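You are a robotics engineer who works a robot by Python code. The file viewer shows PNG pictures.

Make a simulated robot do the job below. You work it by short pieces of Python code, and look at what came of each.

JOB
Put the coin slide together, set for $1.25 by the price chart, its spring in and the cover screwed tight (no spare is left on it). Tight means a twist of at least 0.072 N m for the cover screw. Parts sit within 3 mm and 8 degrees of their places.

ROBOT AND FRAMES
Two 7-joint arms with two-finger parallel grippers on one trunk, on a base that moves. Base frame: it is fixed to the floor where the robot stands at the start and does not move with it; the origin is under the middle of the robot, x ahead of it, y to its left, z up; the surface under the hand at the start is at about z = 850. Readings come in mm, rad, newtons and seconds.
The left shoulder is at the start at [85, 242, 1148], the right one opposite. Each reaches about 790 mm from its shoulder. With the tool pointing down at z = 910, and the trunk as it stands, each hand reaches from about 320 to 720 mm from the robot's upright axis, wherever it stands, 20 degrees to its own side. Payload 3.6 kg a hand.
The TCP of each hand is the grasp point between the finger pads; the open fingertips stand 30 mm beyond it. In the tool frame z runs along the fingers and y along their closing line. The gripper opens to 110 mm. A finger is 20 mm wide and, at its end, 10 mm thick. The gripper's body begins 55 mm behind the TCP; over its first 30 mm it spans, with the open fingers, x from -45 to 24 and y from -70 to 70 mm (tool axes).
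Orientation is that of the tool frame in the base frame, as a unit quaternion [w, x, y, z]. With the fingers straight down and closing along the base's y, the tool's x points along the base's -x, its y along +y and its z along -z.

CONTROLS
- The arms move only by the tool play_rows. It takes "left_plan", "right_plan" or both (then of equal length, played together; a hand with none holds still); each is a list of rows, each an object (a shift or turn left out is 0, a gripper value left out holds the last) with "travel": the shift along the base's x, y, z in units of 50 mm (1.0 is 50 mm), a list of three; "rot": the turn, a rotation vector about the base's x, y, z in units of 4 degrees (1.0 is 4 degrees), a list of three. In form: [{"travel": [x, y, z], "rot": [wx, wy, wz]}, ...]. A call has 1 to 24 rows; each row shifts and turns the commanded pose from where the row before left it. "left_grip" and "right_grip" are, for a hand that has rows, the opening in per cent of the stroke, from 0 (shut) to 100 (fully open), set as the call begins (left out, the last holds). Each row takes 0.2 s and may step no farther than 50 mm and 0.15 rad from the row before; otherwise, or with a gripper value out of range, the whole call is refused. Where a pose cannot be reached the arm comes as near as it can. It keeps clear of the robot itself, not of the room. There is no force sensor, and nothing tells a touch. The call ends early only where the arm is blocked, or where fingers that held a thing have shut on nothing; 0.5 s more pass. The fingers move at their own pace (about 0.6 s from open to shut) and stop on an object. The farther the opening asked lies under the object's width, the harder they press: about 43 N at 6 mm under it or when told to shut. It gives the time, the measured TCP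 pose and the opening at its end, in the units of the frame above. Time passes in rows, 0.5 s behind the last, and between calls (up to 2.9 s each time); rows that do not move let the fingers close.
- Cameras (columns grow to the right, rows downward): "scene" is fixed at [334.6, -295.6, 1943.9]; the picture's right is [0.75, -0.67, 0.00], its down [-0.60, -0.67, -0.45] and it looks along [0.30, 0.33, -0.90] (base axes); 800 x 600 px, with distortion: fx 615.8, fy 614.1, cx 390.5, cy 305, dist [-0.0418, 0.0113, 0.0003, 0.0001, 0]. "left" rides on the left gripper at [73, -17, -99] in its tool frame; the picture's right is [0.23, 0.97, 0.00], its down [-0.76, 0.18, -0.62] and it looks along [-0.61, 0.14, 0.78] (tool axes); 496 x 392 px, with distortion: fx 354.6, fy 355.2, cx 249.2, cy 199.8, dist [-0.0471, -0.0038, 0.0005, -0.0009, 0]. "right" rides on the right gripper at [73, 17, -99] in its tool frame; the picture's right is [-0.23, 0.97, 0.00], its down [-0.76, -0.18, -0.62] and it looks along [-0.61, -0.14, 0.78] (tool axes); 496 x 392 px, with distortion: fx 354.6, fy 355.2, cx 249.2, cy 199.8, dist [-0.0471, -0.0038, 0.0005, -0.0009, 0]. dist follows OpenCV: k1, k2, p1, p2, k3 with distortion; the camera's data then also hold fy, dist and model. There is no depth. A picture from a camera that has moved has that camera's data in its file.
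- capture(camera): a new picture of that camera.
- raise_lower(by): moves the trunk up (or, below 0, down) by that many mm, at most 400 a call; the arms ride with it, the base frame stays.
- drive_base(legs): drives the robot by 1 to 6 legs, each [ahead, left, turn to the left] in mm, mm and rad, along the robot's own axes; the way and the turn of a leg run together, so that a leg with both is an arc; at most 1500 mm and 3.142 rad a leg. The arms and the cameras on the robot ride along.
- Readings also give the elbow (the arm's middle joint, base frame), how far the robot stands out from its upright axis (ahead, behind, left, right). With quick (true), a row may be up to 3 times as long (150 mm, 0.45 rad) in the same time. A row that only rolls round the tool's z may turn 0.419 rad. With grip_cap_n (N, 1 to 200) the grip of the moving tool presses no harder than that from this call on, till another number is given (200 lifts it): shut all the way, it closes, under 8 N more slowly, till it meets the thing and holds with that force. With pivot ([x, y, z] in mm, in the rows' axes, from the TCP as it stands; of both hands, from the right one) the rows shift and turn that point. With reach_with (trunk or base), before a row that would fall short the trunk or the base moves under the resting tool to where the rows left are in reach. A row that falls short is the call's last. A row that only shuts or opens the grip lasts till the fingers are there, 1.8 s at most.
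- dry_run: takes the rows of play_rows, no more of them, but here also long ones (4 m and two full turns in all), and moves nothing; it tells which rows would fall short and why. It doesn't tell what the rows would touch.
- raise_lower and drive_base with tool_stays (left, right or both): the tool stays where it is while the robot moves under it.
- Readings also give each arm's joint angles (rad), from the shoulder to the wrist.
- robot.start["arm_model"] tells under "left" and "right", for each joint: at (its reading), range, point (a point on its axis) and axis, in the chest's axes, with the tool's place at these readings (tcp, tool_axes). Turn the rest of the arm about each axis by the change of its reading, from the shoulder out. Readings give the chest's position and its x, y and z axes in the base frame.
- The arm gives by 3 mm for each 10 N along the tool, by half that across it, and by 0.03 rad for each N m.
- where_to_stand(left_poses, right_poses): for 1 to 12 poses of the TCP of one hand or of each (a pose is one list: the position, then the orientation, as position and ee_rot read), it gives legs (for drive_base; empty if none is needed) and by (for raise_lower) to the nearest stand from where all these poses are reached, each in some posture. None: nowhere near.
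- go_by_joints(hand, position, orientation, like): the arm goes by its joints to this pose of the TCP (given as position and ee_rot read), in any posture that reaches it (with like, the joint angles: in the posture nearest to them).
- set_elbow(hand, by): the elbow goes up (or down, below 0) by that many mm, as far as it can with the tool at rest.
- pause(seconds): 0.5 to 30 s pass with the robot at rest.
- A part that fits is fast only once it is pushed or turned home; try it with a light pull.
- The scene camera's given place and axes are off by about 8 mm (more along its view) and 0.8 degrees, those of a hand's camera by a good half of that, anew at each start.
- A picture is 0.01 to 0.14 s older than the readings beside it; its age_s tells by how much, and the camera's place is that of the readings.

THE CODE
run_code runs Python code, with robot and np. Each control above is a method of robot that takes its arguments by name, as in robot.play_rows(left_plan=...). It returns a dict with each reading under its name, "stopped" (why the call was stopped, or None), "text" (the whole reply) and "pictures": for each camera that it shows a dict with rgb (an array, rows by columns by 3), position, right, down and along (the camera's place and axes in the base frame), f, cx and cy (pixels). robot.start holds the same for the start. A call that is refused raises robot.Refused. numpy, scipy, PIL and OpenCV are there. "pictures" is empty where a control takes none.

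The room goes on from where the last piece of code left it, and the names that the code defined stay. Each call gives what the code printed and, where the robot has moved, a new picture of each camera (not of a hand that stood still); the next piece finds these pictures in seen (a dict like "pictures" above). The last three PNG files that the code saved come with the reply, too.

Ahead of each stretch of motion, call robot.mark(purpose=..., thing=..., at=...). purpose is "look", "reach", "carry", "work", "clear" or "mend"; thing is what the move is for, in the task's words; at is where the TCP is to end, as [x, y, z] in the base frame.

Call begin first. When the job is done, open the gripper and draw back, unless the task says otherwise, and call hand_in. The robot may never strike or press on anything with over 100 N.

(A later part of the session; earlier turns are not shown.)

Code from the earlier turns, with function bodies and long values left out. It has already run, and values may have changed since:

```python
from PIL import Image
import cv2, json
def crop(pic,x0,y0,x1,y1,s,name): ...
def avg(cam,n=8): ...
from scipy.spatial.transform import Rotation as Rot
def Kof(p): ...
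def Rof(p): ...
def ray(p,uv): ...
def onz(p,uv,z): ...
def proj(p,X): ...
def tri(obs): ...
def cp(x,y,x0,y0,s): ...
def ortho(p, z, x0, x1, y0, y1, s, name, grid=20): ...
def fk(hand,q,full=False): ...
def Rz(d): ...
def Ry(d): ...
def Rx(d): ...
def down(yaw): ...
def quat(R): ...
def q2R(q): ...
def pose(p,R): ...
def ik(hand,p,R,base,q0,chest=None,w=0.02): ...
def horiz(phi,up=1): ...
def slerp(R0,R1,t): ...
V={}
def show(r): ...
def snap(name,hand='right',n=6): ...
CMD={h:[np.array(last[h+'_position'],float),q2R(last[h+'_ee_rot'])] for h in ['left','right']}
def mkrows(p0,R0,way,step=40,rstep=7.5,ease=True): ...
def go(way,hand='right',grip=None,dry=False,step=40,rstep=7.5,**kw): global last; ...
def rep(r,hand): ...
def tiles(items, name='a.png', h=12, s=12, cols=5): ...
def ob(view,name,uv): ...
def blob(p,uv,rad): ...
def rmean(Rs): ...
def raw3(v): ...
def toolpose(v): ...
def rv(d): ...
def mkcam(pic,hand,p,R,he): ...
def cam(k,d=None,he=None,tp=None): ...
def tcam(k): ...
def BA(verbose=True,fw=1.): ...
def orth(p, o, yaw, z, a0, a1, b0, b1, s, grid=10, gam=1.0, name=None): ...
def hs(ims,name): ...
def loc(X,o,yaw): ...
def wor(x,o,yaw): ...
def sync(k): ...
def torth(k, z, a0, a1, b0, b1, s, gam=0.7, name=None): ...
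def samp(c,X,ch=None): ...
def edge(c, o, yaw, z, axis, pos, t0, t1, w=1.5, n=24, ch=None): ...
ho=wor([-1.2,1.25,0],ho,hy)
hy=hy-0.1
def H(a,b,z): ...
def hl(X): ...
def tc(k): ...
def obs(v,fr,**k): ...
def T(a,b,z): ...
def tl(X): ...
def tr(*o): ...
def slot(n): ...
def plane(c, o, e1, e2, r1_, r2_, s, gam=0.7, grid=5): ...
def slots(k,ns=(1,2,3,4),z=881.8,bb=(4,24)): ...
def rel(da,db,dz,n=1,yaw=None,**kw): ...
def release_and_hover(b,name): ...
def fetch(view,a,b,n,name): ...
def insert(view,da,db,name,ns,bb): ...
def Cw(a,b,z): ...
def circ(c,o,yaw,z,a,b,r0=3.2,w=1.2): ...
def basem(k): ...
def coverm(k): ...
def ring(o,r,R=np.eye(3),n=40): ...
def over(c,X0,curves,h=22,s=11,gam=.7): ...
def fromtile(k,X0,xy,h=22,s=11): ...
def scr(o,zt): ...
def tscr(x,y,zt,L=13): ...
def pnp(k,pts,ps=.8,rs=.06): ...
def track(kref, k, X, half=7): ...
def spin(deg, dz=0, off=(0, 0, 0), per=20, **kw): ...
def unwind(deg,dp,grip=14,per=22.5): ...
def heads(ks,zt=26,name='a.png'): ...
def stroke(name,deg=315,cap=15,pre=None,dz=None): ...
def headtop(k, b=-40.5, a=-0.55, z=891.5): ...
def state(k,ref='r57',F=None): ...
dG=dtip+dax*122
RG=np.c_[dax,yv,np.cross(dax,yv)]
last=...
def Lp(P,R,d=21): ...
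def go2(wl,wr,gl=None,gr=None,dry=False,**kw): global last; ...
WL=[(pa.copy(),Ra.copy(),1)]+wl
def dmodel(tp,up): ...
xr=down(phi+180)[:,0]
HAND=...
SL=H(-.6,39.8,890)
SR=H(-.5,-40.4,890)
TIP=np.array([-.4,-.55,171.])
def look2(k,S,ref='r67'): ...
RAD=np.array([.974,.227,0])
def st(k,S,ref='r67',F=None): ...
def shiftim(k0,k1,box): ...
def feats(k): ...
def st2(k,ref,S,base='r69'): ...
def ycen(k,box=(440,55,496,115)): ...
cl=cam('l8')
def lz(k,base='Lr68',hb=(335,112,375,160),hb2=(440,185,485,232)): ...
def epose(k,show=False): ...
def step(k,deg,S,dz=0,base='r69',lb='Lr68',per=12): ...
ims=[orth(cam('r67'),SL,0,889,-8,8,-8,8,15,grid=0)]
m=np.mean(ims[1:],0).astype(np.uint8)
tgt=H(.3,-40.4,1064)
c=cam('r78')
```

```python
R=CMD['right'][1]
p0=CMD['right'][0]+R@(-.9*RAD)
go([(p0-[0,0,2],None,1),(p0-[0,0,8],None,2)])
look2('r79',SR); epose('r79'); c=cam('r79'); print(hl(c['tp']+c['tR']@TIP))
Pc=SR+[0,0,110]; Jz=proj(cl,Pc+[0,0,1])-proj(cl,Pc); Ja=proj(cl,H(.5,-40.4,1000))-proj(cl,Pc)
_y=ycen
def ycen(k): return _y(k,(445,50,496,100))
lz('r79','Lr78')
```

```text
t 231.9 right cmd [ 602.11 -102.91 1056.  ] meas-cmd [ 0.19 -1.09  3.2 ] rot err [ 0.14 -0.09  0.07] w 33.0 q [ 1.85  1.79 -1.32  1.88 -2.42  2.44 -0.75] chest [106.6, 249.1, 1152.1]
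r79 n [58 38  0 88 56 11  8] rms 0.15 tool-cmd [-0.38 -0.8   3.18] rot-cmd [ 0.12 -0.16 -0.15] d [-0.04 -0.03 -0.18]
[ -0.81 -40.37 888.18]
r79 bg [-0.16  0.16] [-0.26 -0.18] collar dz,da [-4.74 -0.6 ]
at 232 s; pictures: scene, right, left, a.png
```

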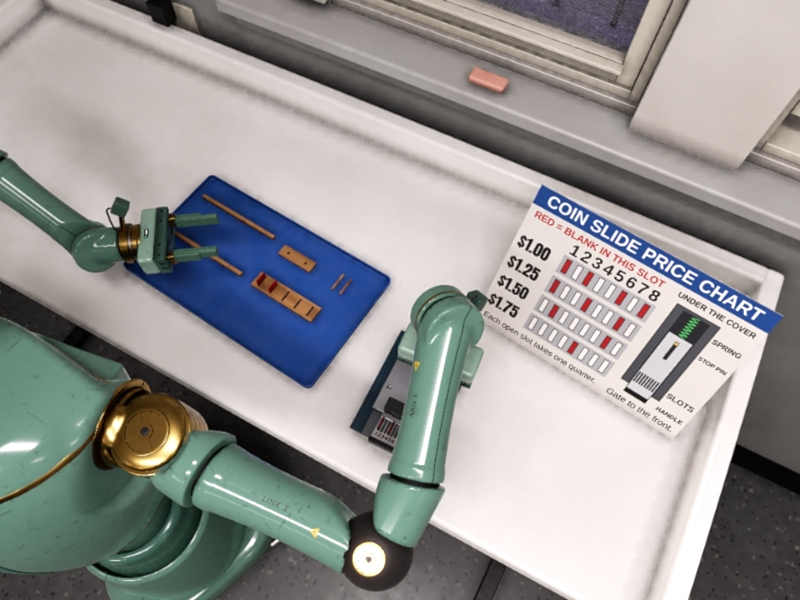

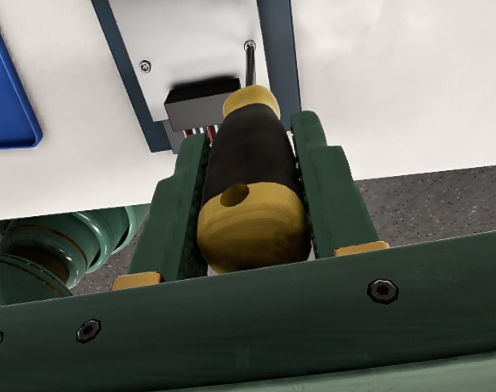

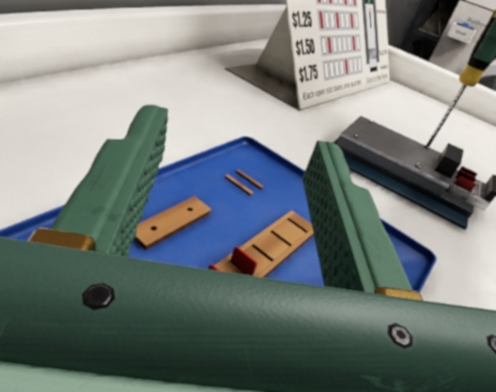

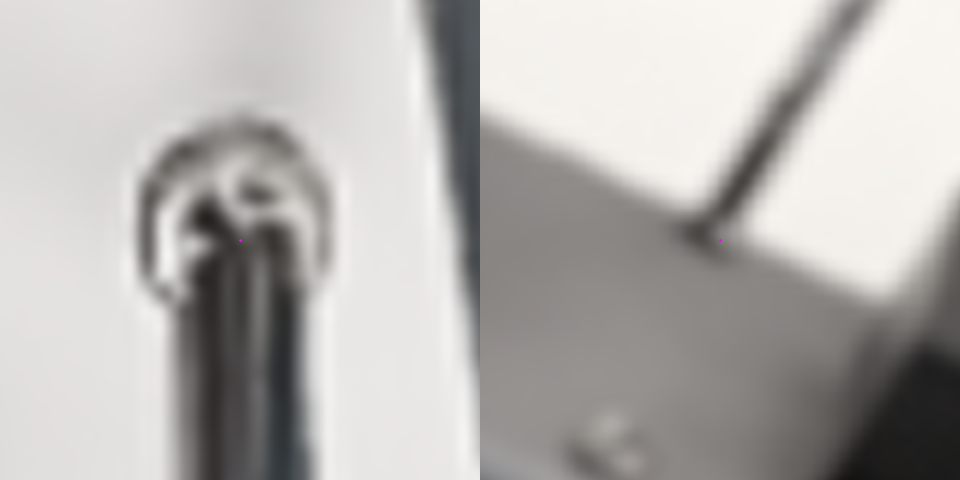

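```python
robot.mark(purpose='work',thing='right cover screw',at=[float(x) for x in CMD['right'][0]])
step('r80',45,SR,base='r79',lb='Lr78',per=11.5)
```

```text
t 233.1 right cmd [ 601.7  -103.23 1056.  ] meas-cmd [-0.2  -0.37  3.1 ] rot err [ 0.32 -0.17  0.66] w 33.0 q [ 1.9   1.79 -1.36  1.88 -2.44  2.46  0.01] chest [106.8, 249.1, 1151.9]
r80 n [71 49 24 80 50  0  0] rms 0.12 tool-cmd [-0.62 -0.59  2.51] rot-cmd [ 0.14 -0.16  0.66] d [-0.1   0.02 -0.01]
r80 bg [-0.24  0.1 ] [-0.22 -0.11] collar dz,da [-5.59 -0.63]
hole [-0.27 -0.02  0.99] q [1.895, 1.787, -1.36, 1.881, -2.445, 2.461, 0.01]
at 233 s; pictures: scene, right, left, a.png
```

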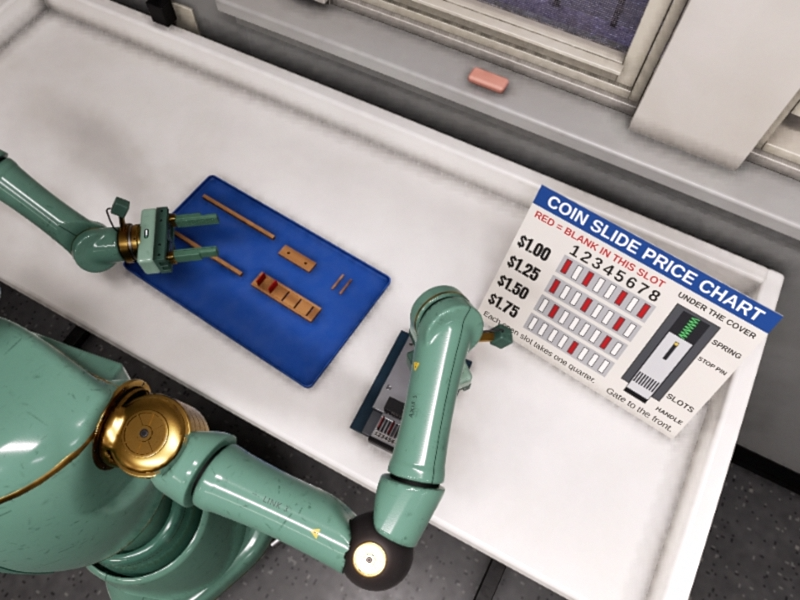

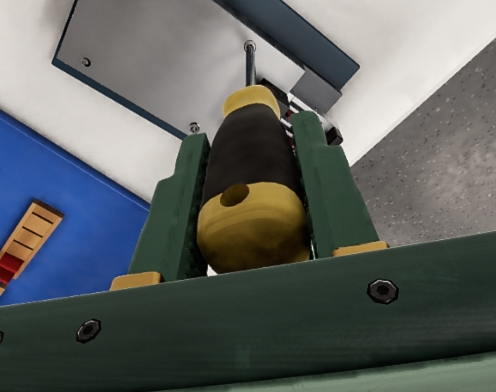

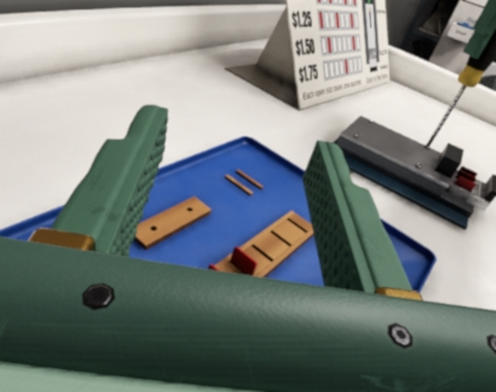

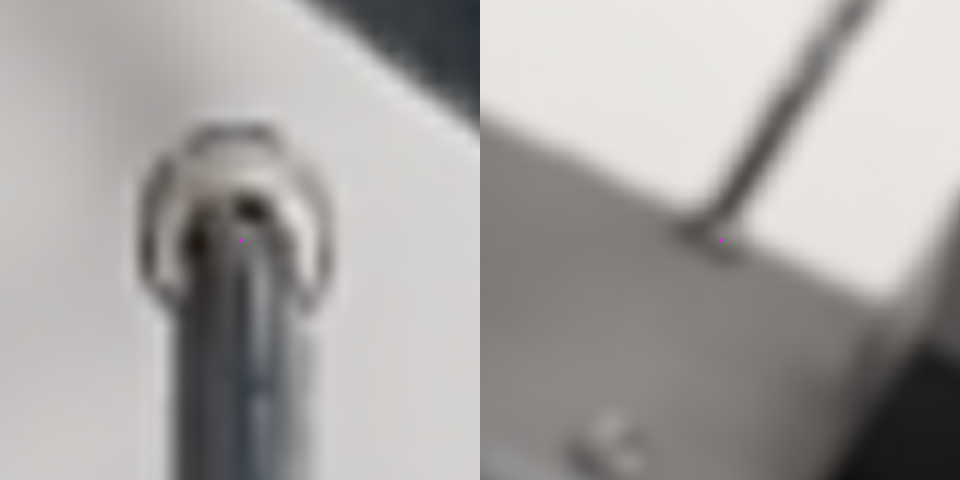

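```python
step('r81',22,SR,base='r79',lb='Lr78',per=11.5)
```

```text
t 234.0 right cmd [ 601.44 -103.25 1056.  ] meas-cmd [1.06 0.15 2.7 ] rot err [ 0.24 -0.34  1.14] w 33.0 q [ 1.92  1.79 -1.38  1.89 -2.46  2.47  0.38] chest [106.8, 249.1, 1151.9]
r81 n [47 76 55 46 26  0  0] rms 0.20 tool-cmd [-0.4  -0.02  1.93] rot-cmd [ 0.11 -0.32  1.15] d [-0.03  0.02  0.03]
r81 bg [-0.26  0.01] [-0.18 -0.12] collar dz,da [-5.53 -0.75]
hole [-0.2   0.12  0.98] q [1.922, 1.789, -1.381, 1.887, -2.456, 2.47, 0.382]
at 234 s; pictures: scene, right, a.png
```

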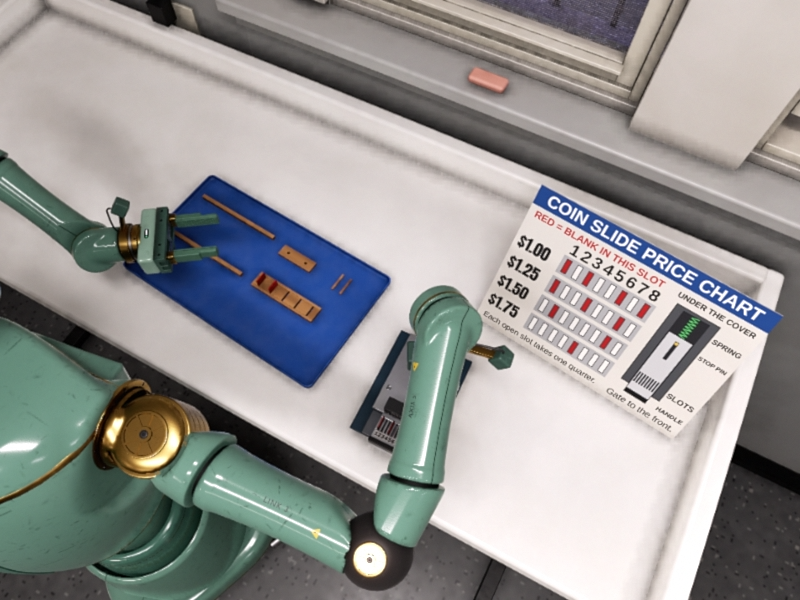

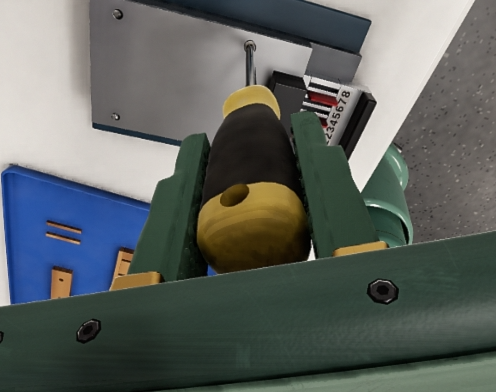

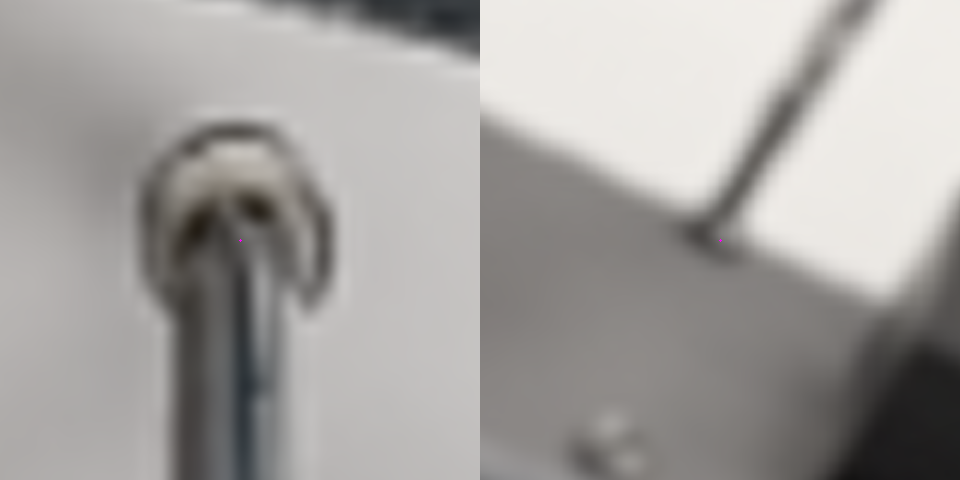

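```python
p0,R=CMD['right']
robot.mark(purpose='clear',thing='right cover screw',at=[float(x) for x in p0+[0,0,6.2]])
go([(p0+[0,0,2],Rz(3)@R,2),(p0+[0,0,2.3],None,1),(p0+[0,0,6.2],None,2)])
look2('r82',SR); epose('r82'); lz('r82','Lr78'); print('hole',shiftim('r81','r82',(214,178,256,214)))
print(HAND,xr,len(WL)); print([ (np.round(w[0]),) for w in WL]); print(dG,RG,Lp(dG,RG))
```

```text
t 235.3 right cmd [ 601.44 -103.25 1062.2 ] meas-cmd [ 0.46 -1.25  0.  ] rot err [ 0.39 -0.26  0.1 ] w 33.0 q [ 1.9   1.78 -1.35  1.88 -2.46  2.49  0.33] chest [106.7, 249.3, 1151.8]
r82 n [49 72 46 49 30  0  0] rms 0.18 tool-cmd [ 0.04 -1.02 -0.65] rot-cmd [ 0.24 -0.22  0.01] d [-0.08  0.02 -0.04]
r82 bg [-0.02 -0.02] [0.13 0.06] collar dz,da [-1.86 -0.58]
hole [ 0.02 -0.02  1.  ]
(array([ 496.02,  358.58, 1068.81]), array([[ 0.82, -0.58, -0.01],
       [-0.58, -0.82,  0.01],
       [-0.02,  0.  , -1.  ]])) [ 0.82 -0.57  0.  ] 19
[(array([420., 400., 932.]),), (array([423., 398., 946.]),), (array([427., 397., 958.]),), (array([430., 395., 969.]),), (array([433., 393., 978.]),), (array([436., 392., 987.]),), (array([440., 390., 994.]),), (array([ 443.,  389., 1000.]),), (array([ 446.,  387., 1005.]),), (array([ 449.,  386., 1009.]),), (array([ 453.,  384., 1012.]),), (array([ 456.,  382., 1015.]),), (array([ 459.,  381., 1017.]),), (array([ 463.,  379., 1018.]),), (array([ 466.,  378., 1019.]),), (array([ 469.,  376., 1020.]),), (array([ 472.,  374., 1020.]),), (array([ 476.,  373., 1020.]),), (array([ 479.,  371., 1020.]),)]
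[416.88 400.24 865.6 ] [[-0.21  0.98 -0.01]
 [ 0.98  0.21  0.06]
 [ 0.06  0.   -1.  ]] [417.16 398.92 886.56]
at 235 s; pictures: scene, right, left, a.png
```

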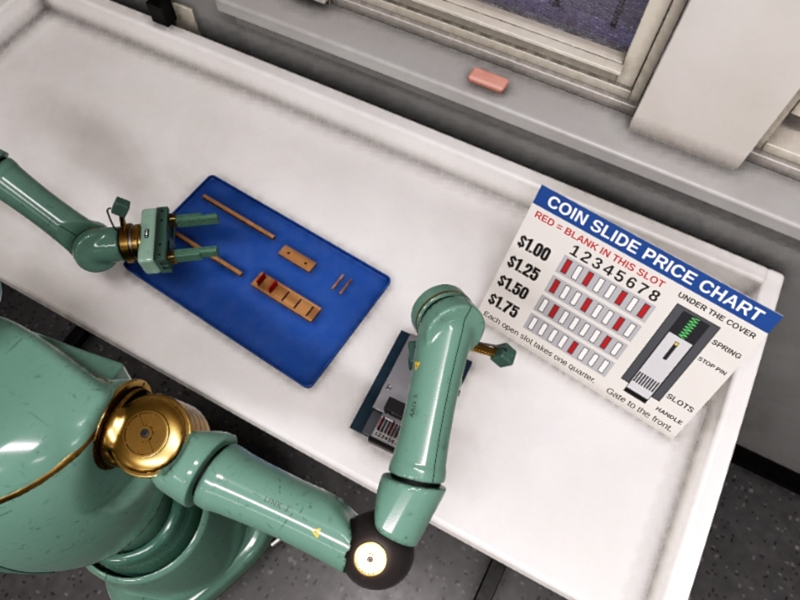

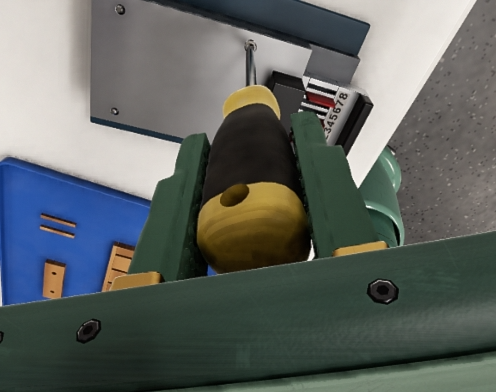

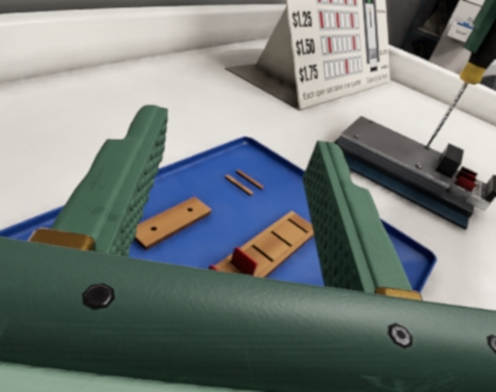

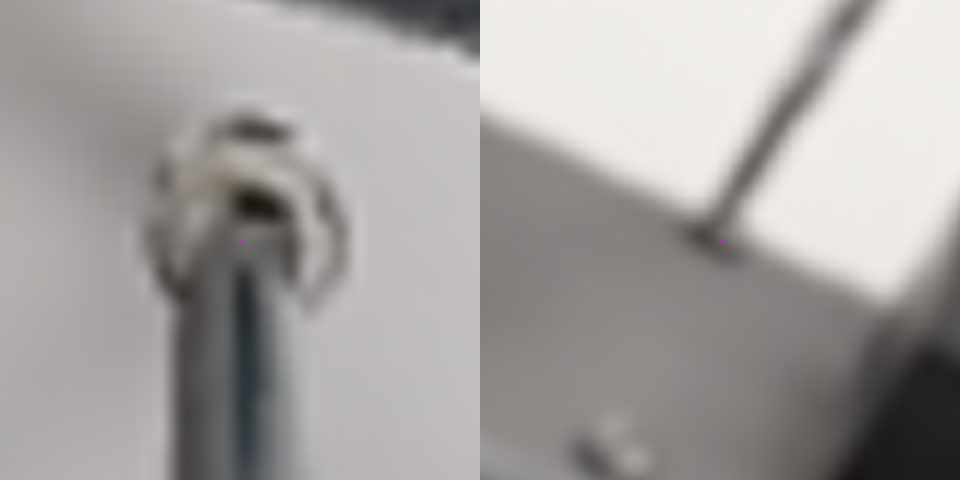

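```python
p0,R0=CMD['right']; pH,RHd=HAND
P1=p0+[0,0,14]
ctrl=[P1,P1+[0,10,70],pH+xr*110+[0,0,25],pH]
def bez(ctrl,t):
    c=[np.array(x,float) for x in ctrl]
    while len(c)>1: c=[a*(1-t)+b*t for a,b in zip(c[:-1],c[1:])]
    return c[0]
ts=np.linspace(0,1,400); PP=np.array([bez(ctrl,t) for t in ts]); S_=np.r_[0,np.cumsum(np.linalg.norm(np.diff(PP,axis=0),axis=1))]
n=18; v=np.minimum(1,np.minimum((np.arange(n)+1.5)/3.5,(n-np.arange(n)-.3)/4)); s=np.cumsum(v)/v.sum()
rvv=Rot.from_matrix(RHd@R0.T).as_rotvec()
WB=[(P1,R0,1)]+[(bez(ctrl,np.interp(u*S_[-1],S_,ts)),Rot.from_rotvec(rvv*u).as_matrix()@R0,1) for u in s]
print(np.round([w[0] for w in WB]))
go(WB,dry=True)
```

```text
[[ 601. -103. 1076.]
 [ 601.  -97. 1088.]
 [ 600.  -77. 1099.]
 [ 598.  -45. 1107.]
 [ 596.  -13. 1110.]
 [ 593.   19. 1111.]
 [ 590.   51. 1111.]
 [ 586.   83. 1110.]
 [ 581.  115. 1108.]
 [ 576.  147. 1105.]
 [ 571.  179. 1102.]
 [ 564.  210. 1098.]
 [ 556.  242. 1093.]
 [ 547.  272. 1089.]
 [ 536.  302. 1083.]
 [ 522.  328. 1078.]
 [ 510.  346. 1073.]
 [ 500.  355. 1070.]
 [ 496.  359. 1069.]]
19 every row is in reach
at 235 s; pictures: scene
```

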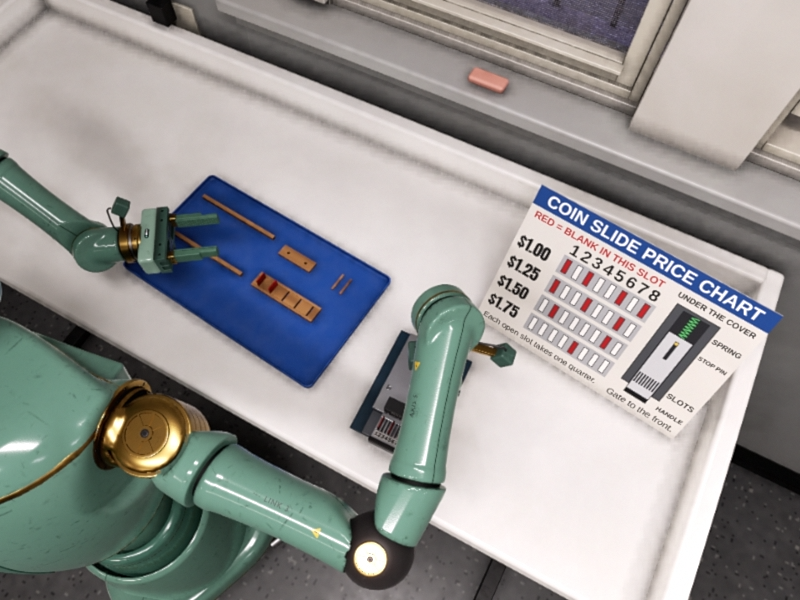

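```python
robot.mark(purpose='carry',thing='screwdriver',at=[float(x) for x in pH])
go(WB); print(last['text'])
snap('l9','left',6); snap('r83','right',6)
def pair(k0,k1,name):
    A=V[k0]['pic']['rgb']; B=V[k1]['pic']['rgb']
    Image.fromarray(np.hstack([A,B,np.clip(128+(B-A),0,255)]).astype(np.uint8)).save(name)
pair('l6','l9','a.png'); pair('r66','r83','b.png')
```

```text
t 239.8 right cmd [ 496.02  358.58 1068.81] meas-cmd [ 0.28 -0.68 -1.51] rot err [0.2  0.   0.08] w 33.0 q [ 1.8   0.5  -1.26  1.83 -2.32  2.37  1.61] chest [107.8, 251.1, 1150.5]
time_s: 239.8
left_position: [480.9, 371.4, 1021.0]
left_ee_rot: [0.212, 0.675, -0.214, 0.674]
left_gripper_width: 58.1
left_joint angles: [1.957, 0.342, -2.246, 2.117, -0.571, -0.988, -0.431]
left_elbow: [220.9, 690.4, 1190.3]
right_position: [496.3, 357.9, 1067.3]
right_ee_rot: [-0.004, 0.953, -0.303, -0.008]
right_gripper_width: 33.0
right_joint angles: [1.798, 0.496, -1.264, 1.831, -2.32, 2.365, 1.614]
right_elbow: [555.0, 85.3, 1166.5]
right joints allow a turn about the tool's z of: [1.745, -4.712]
trunk travel left (down, up): [-265.0, 498.0]
robot x, y, heading: [48.7, 217.4, 0.523]
stands out: [519.0, 309.0, 395.0, 432.0]
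chest position: [107.8, 251.1, 1150.5]
chest axes: [[0.8522, 0.4905, -0.1824], [-0.4989, 0.8667, 0.0], [0.158, 0.091, 0.9832]]
at 240 s; pictures: scene, right, left, a.png, b.png
```

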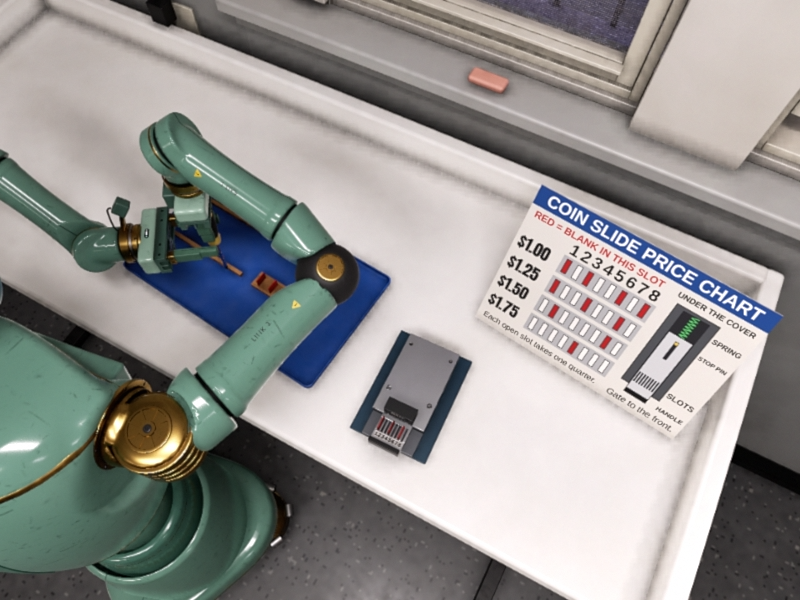

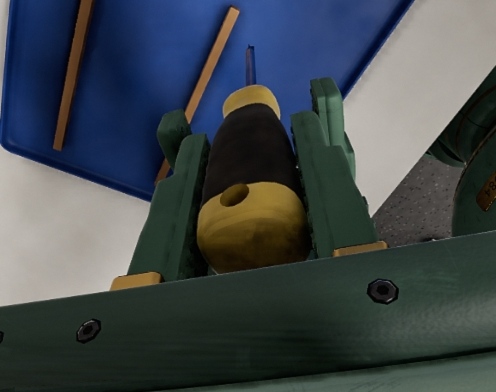

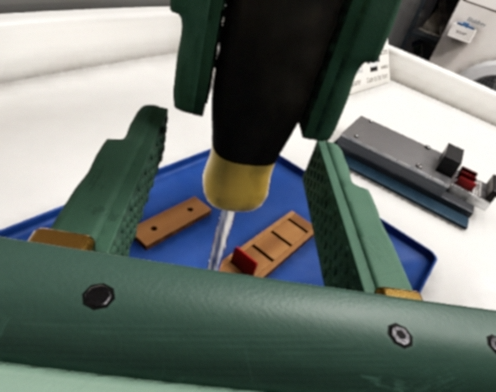

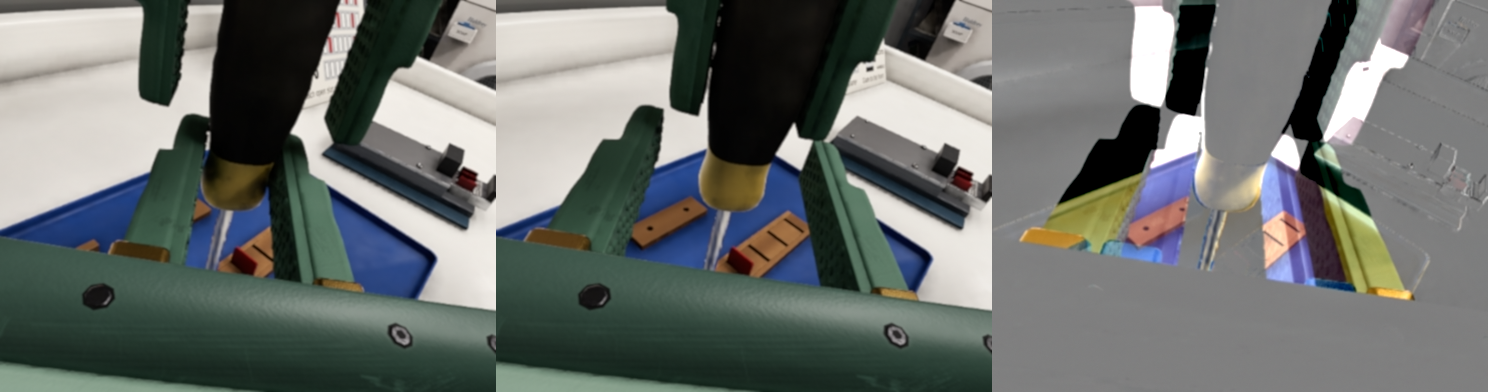

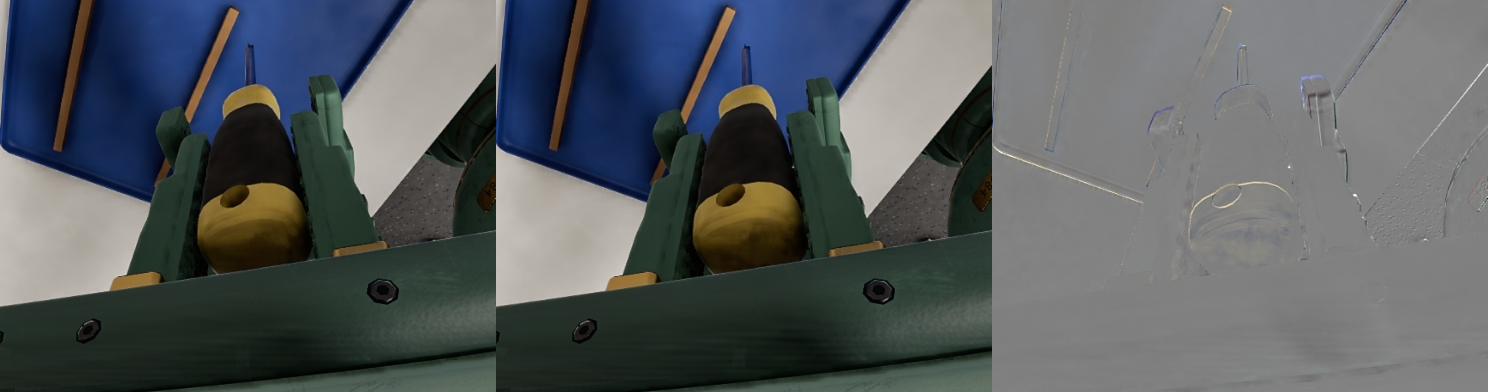

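```python
print('before',V['l5']['r']['left_gripper_width'],V['l4']['r']['left_gripper_width'],V['l3']['r']['left_gripper_width'],V['l2']['r']['left_gripper_width'])
robot.mark(purpose='reach',thing='screwdriver',at=[float(x) for x in CMD['left'][0]])
go([(CMD['left'][0],None,1)],hand='left',grip=0)
snap('l10','left',4); pair('l6','l10','a.png')
for k in ['l2','l3','l4']: print(k,V[k]['cmd'][0],cam(k)['tp'],V[k]['r']['left_joint angles'])
print(V['r62']['cmd'], robot.start['right_position'], robot.start['left_position'])
```

```text
before 26.2 26.2 26.2 47.4
t 240.9 left cmd [ 478.86  371.3  1020.  ] meas-cmd [ 1.94 -0.8   0.9 ] rot err [ 0.05  0.15 -0.23] w 26.3 q [ 1.96  0.34 -2.24  2.12 -0.57 -0.99 -0.43] chest [107.8, 251.0, 1150.5]
l2 [417.69 396.48 925.48] [417.63 396.54 925.62] [1.883, 0.093, -1.81, 1.765, 2.147, -1.66, 0.267]
l3 [417.16 398.92 886.56] [417.42 399.69 884.79] [1.799, 0.089, -1.854, 1.747, 2.032, -1.614, 0.26]
l4 [420.16 398.92 931.56] [420.21 399.79 931.43] [1.897, 0.098, -1.806, 1.761, 2.157, -1.665, 0.264]
(array([ 517.,  315., 1158.]), array([[ 0.82, -0.57,  0.  ],
       [-0.57, -0.82,  0.  ],
       [ 0.  ,  0.  , -1.  ]])) [349.6, -8.5, 1109.9] [368.5, 293.5, 1153.8]
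at 241 s; pictures: scene, left, a.png
```

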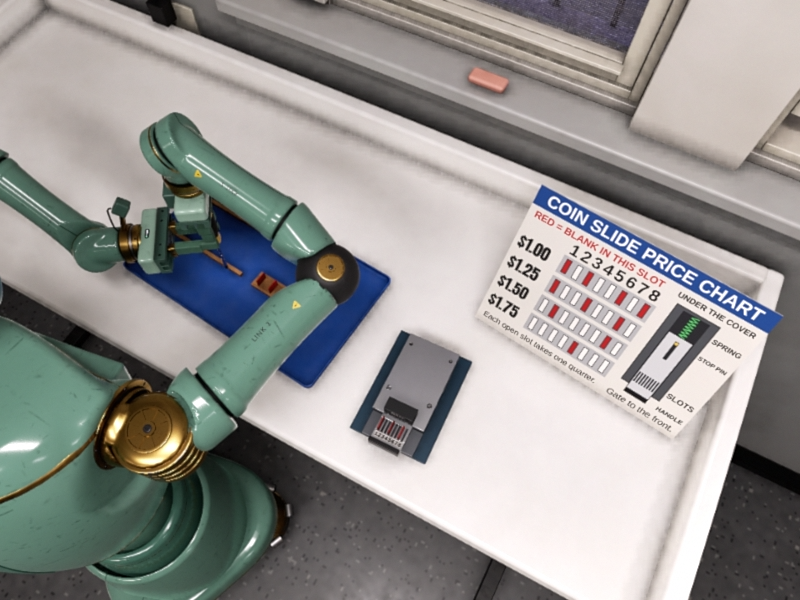

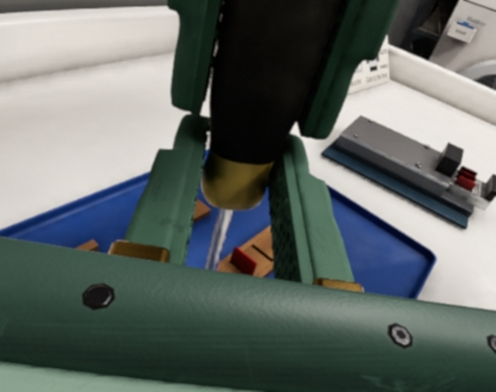

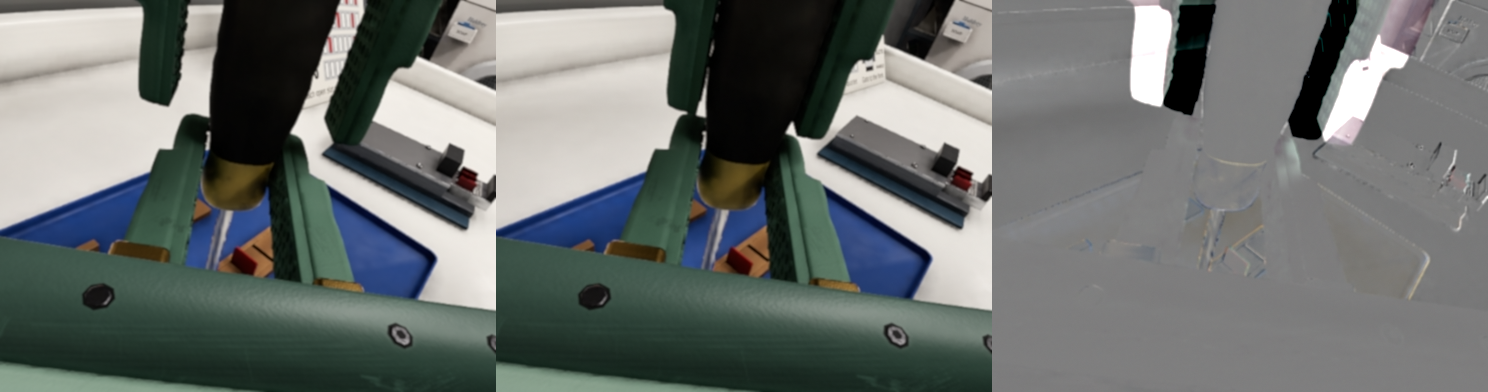

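```python
p0,R0=CMD['right']; pe=np.array([520,190,1165.])
way=[(p0,None,2),(p0+[0,0,20],None,1),(p0+[0,0,50],None,1),(p0+[2,-4,78],None,1),(p0+[10,-35,93],None,1),(pe,down(145),4)]
r=go(way,dry=True)
if 'every row is in reach' in r['text']:
    robot.mark(purpose='clear',thing='screwdriver',at=[float(x) for x in pe])
    go(way,grip=62)
    snap('l11','left',4); pair('l5','l11','a.png'); rep(last,'left')
```

```text
10 every row is in reach
t 243.6 right cmd [ 520.  190. 1165.] meas-cmd [-0.7 -1.1 -0.8] rot err [0.62 0.05 0.34] w 61.6 q [ 2.17  0.99 -1.36  2.02 -2.11  2.55  1.25] chest [107.6, 249.0, 1151.7]
t 243.6 left cmd [ 478.86  371.3  1020.  ] meas-cmd [ 1.14 -1.1  -1.  ] rot err [ 0.15 -0.05 -0.23] w 26.3 q [ 1.95  0.34 -2.25  2.11 -0.57 -0.99 -0.43] chest [107.6, 249.0, 1151.7]
at 244 s; pictures: scene, right, left, a.png
```

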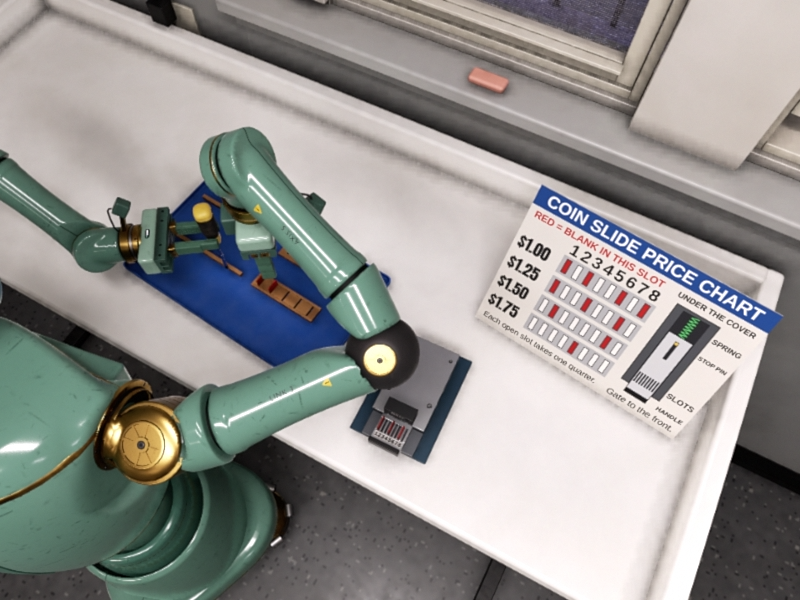

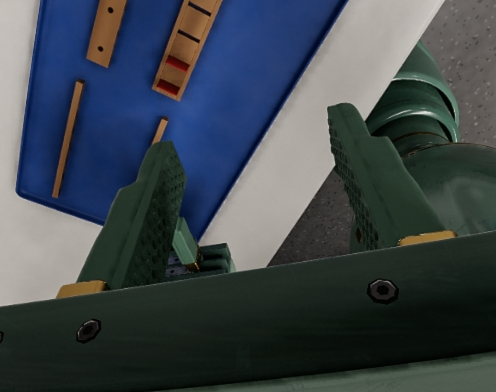

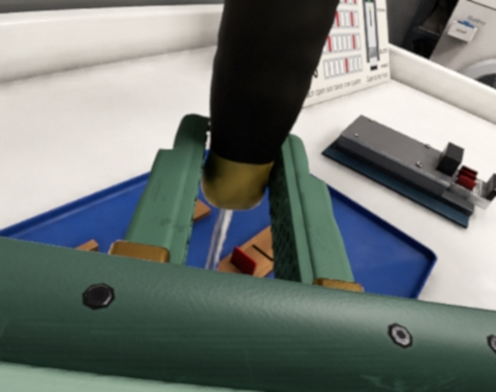

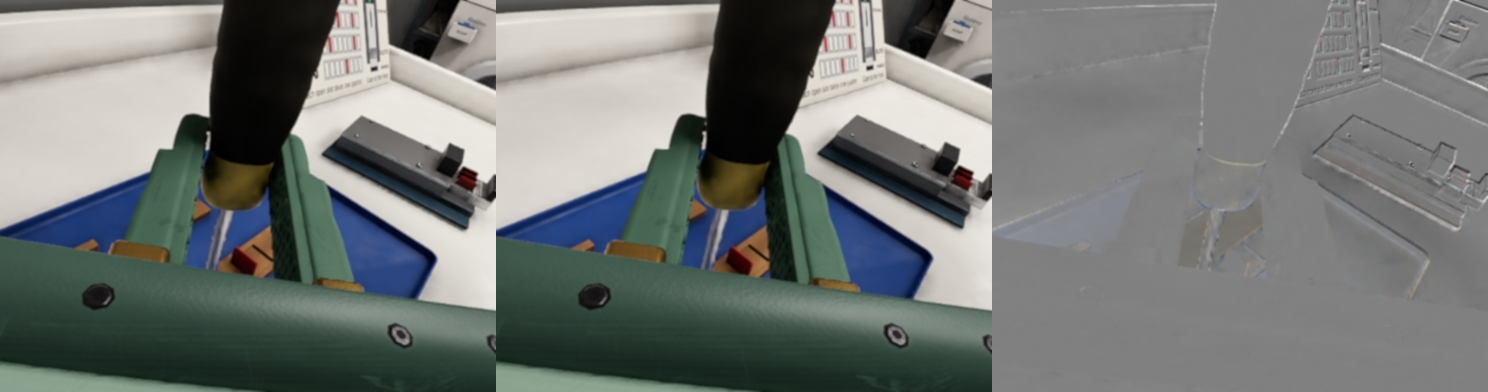

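```python
pG=Lp(dG,RG)
way=[WL[i] for i in range(17,-1,-1)]+[(pG+[1,0,25],RG,1),(pG+[0,0,12],RG,1),(pG+[0,0,6],RG,1)]
r=go(way,hand='left',dry=True)
if 'every row is in reach' in r['text']:
    robot.mark(purpose='carry',thing='screwdriver',at=[float(x) for x in pG])
    go(way,hand='left'); print(last['stopped'])
    snap('l12','left',4); pair('l3','l12','a.png')
```

```text
21 every row is in reach
t 248.2 left cmd [417.16 398.92 892.56] meas-cmd [ 0.24  0.28 -0.16] rot err [-0.17  0.01 -0.39] w 26.3 q [ 1.71  0.11 -1.74  1.75  2.04 -1.77  0.31] chest [107.6, 248.9, 1152.0]
None
at 248 s; pictures: scene, left, a.png
```

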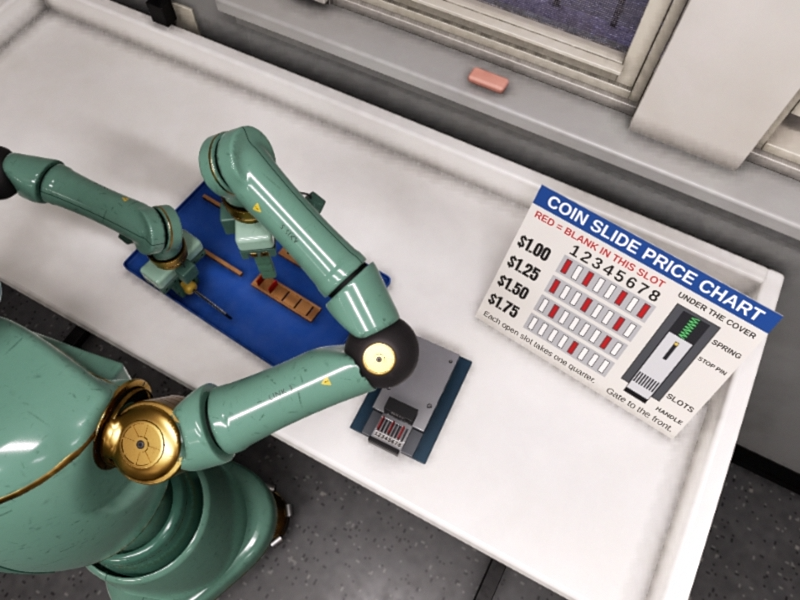

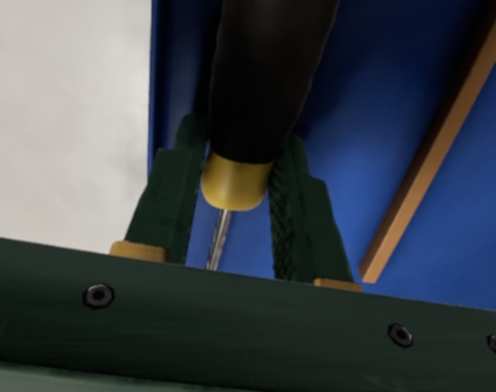

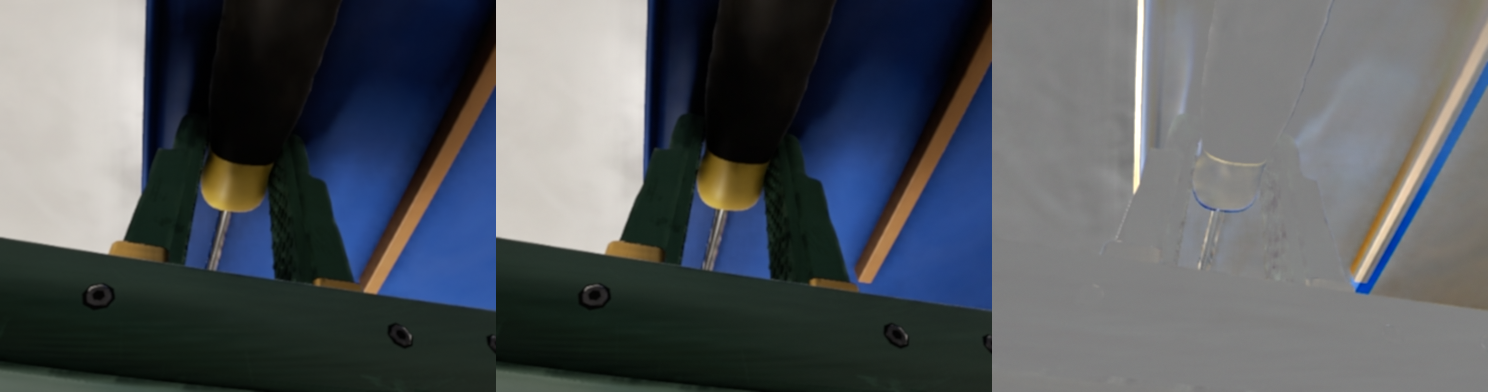

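```python
go([(pG+[0,0,-.8],RG,2)],hand='left')
snap('l13','left',4); pair('l3','l13','a.png')
```

```text
t 249.2 left cmd [417.16 398.92 885.76] meas-cmd [ 0.54 -0.42  0.44] rot err [-0.09  0.1  -0.23] w 26.3 q [ 1.7   0.11 -1.75  1.75  2.02 -1.76  0.3 ] chest [107.4, 248.9, 1152.1]
at 249 s; pictures: scene, left, a.png
```

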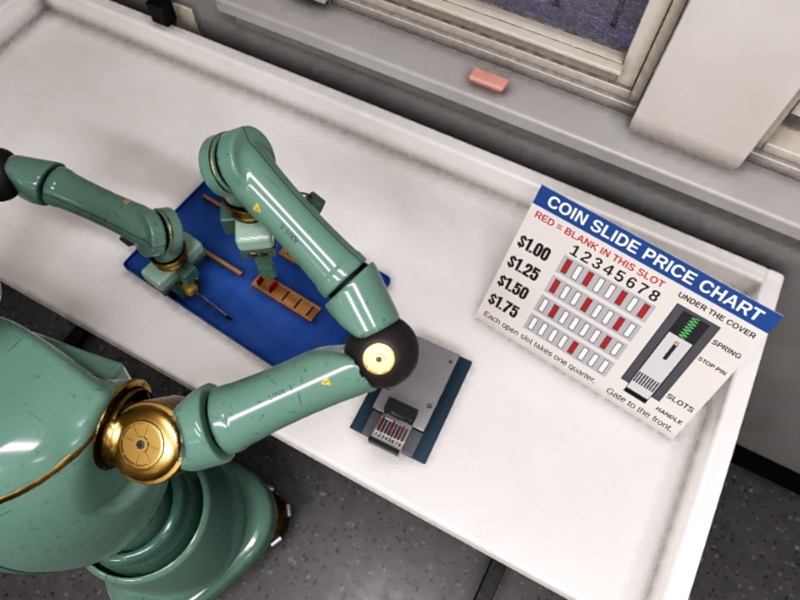

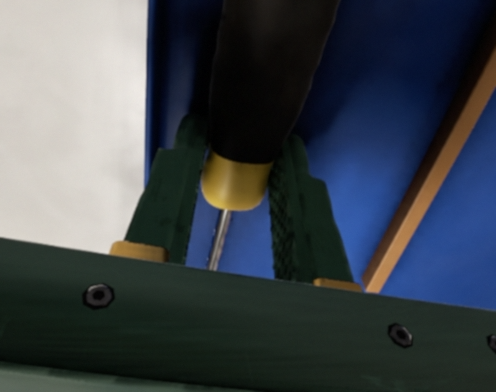

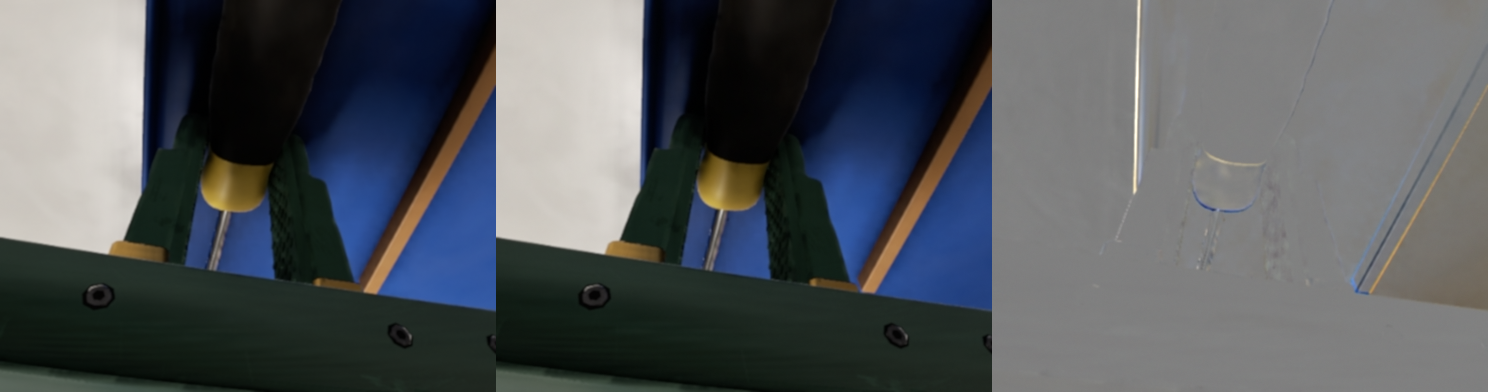

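```python
p0=CMD['left'][0]; pe=p0+[-15,25,170]
way=[(p0,None,2),(p0+[0,-1,15],None,1),(p0+[0,-2,45],None,1),(pe,None,4)]
r=go(way,hand='left',dry=True)
if 'every row is in reach' in r['text']:
    robot.mark(purpose='clear',thing='screwdriver',at=[float(x) for x in pe])
    go(way,hand='left',grip=47); print(last['stopped'])
ps=avg('scene',8); crop(ps,335,320,485,470,6,'a.png')
ims=[]
for k in ['r67','r82','r74','r77']:
    ims.append(orth(cam(k),ho,hy,878,-100,-35,-40,40,4.5,grid=10,gam=.8))
hs(ims,'b.png')
s0=robot.start['pictures']['scene']; crop(s0,0,0,800,600,1,'c.png')
```

```text
8 every row is in reach
t 251.6 left cmd [ 402.16  423.92 1055.76] meas-cmd [ 0.24 -1.12 -2.56] rot err [-0.02  0.19 -0.22] w 47.2 q [ 2.09  0.22 -1.62  1.81  2.5  -1.92  0.31] chest [107.7, 249.1, 1152.0]
None
at 252 s; pictures: scene, left, a.png, b.png, c.png
```

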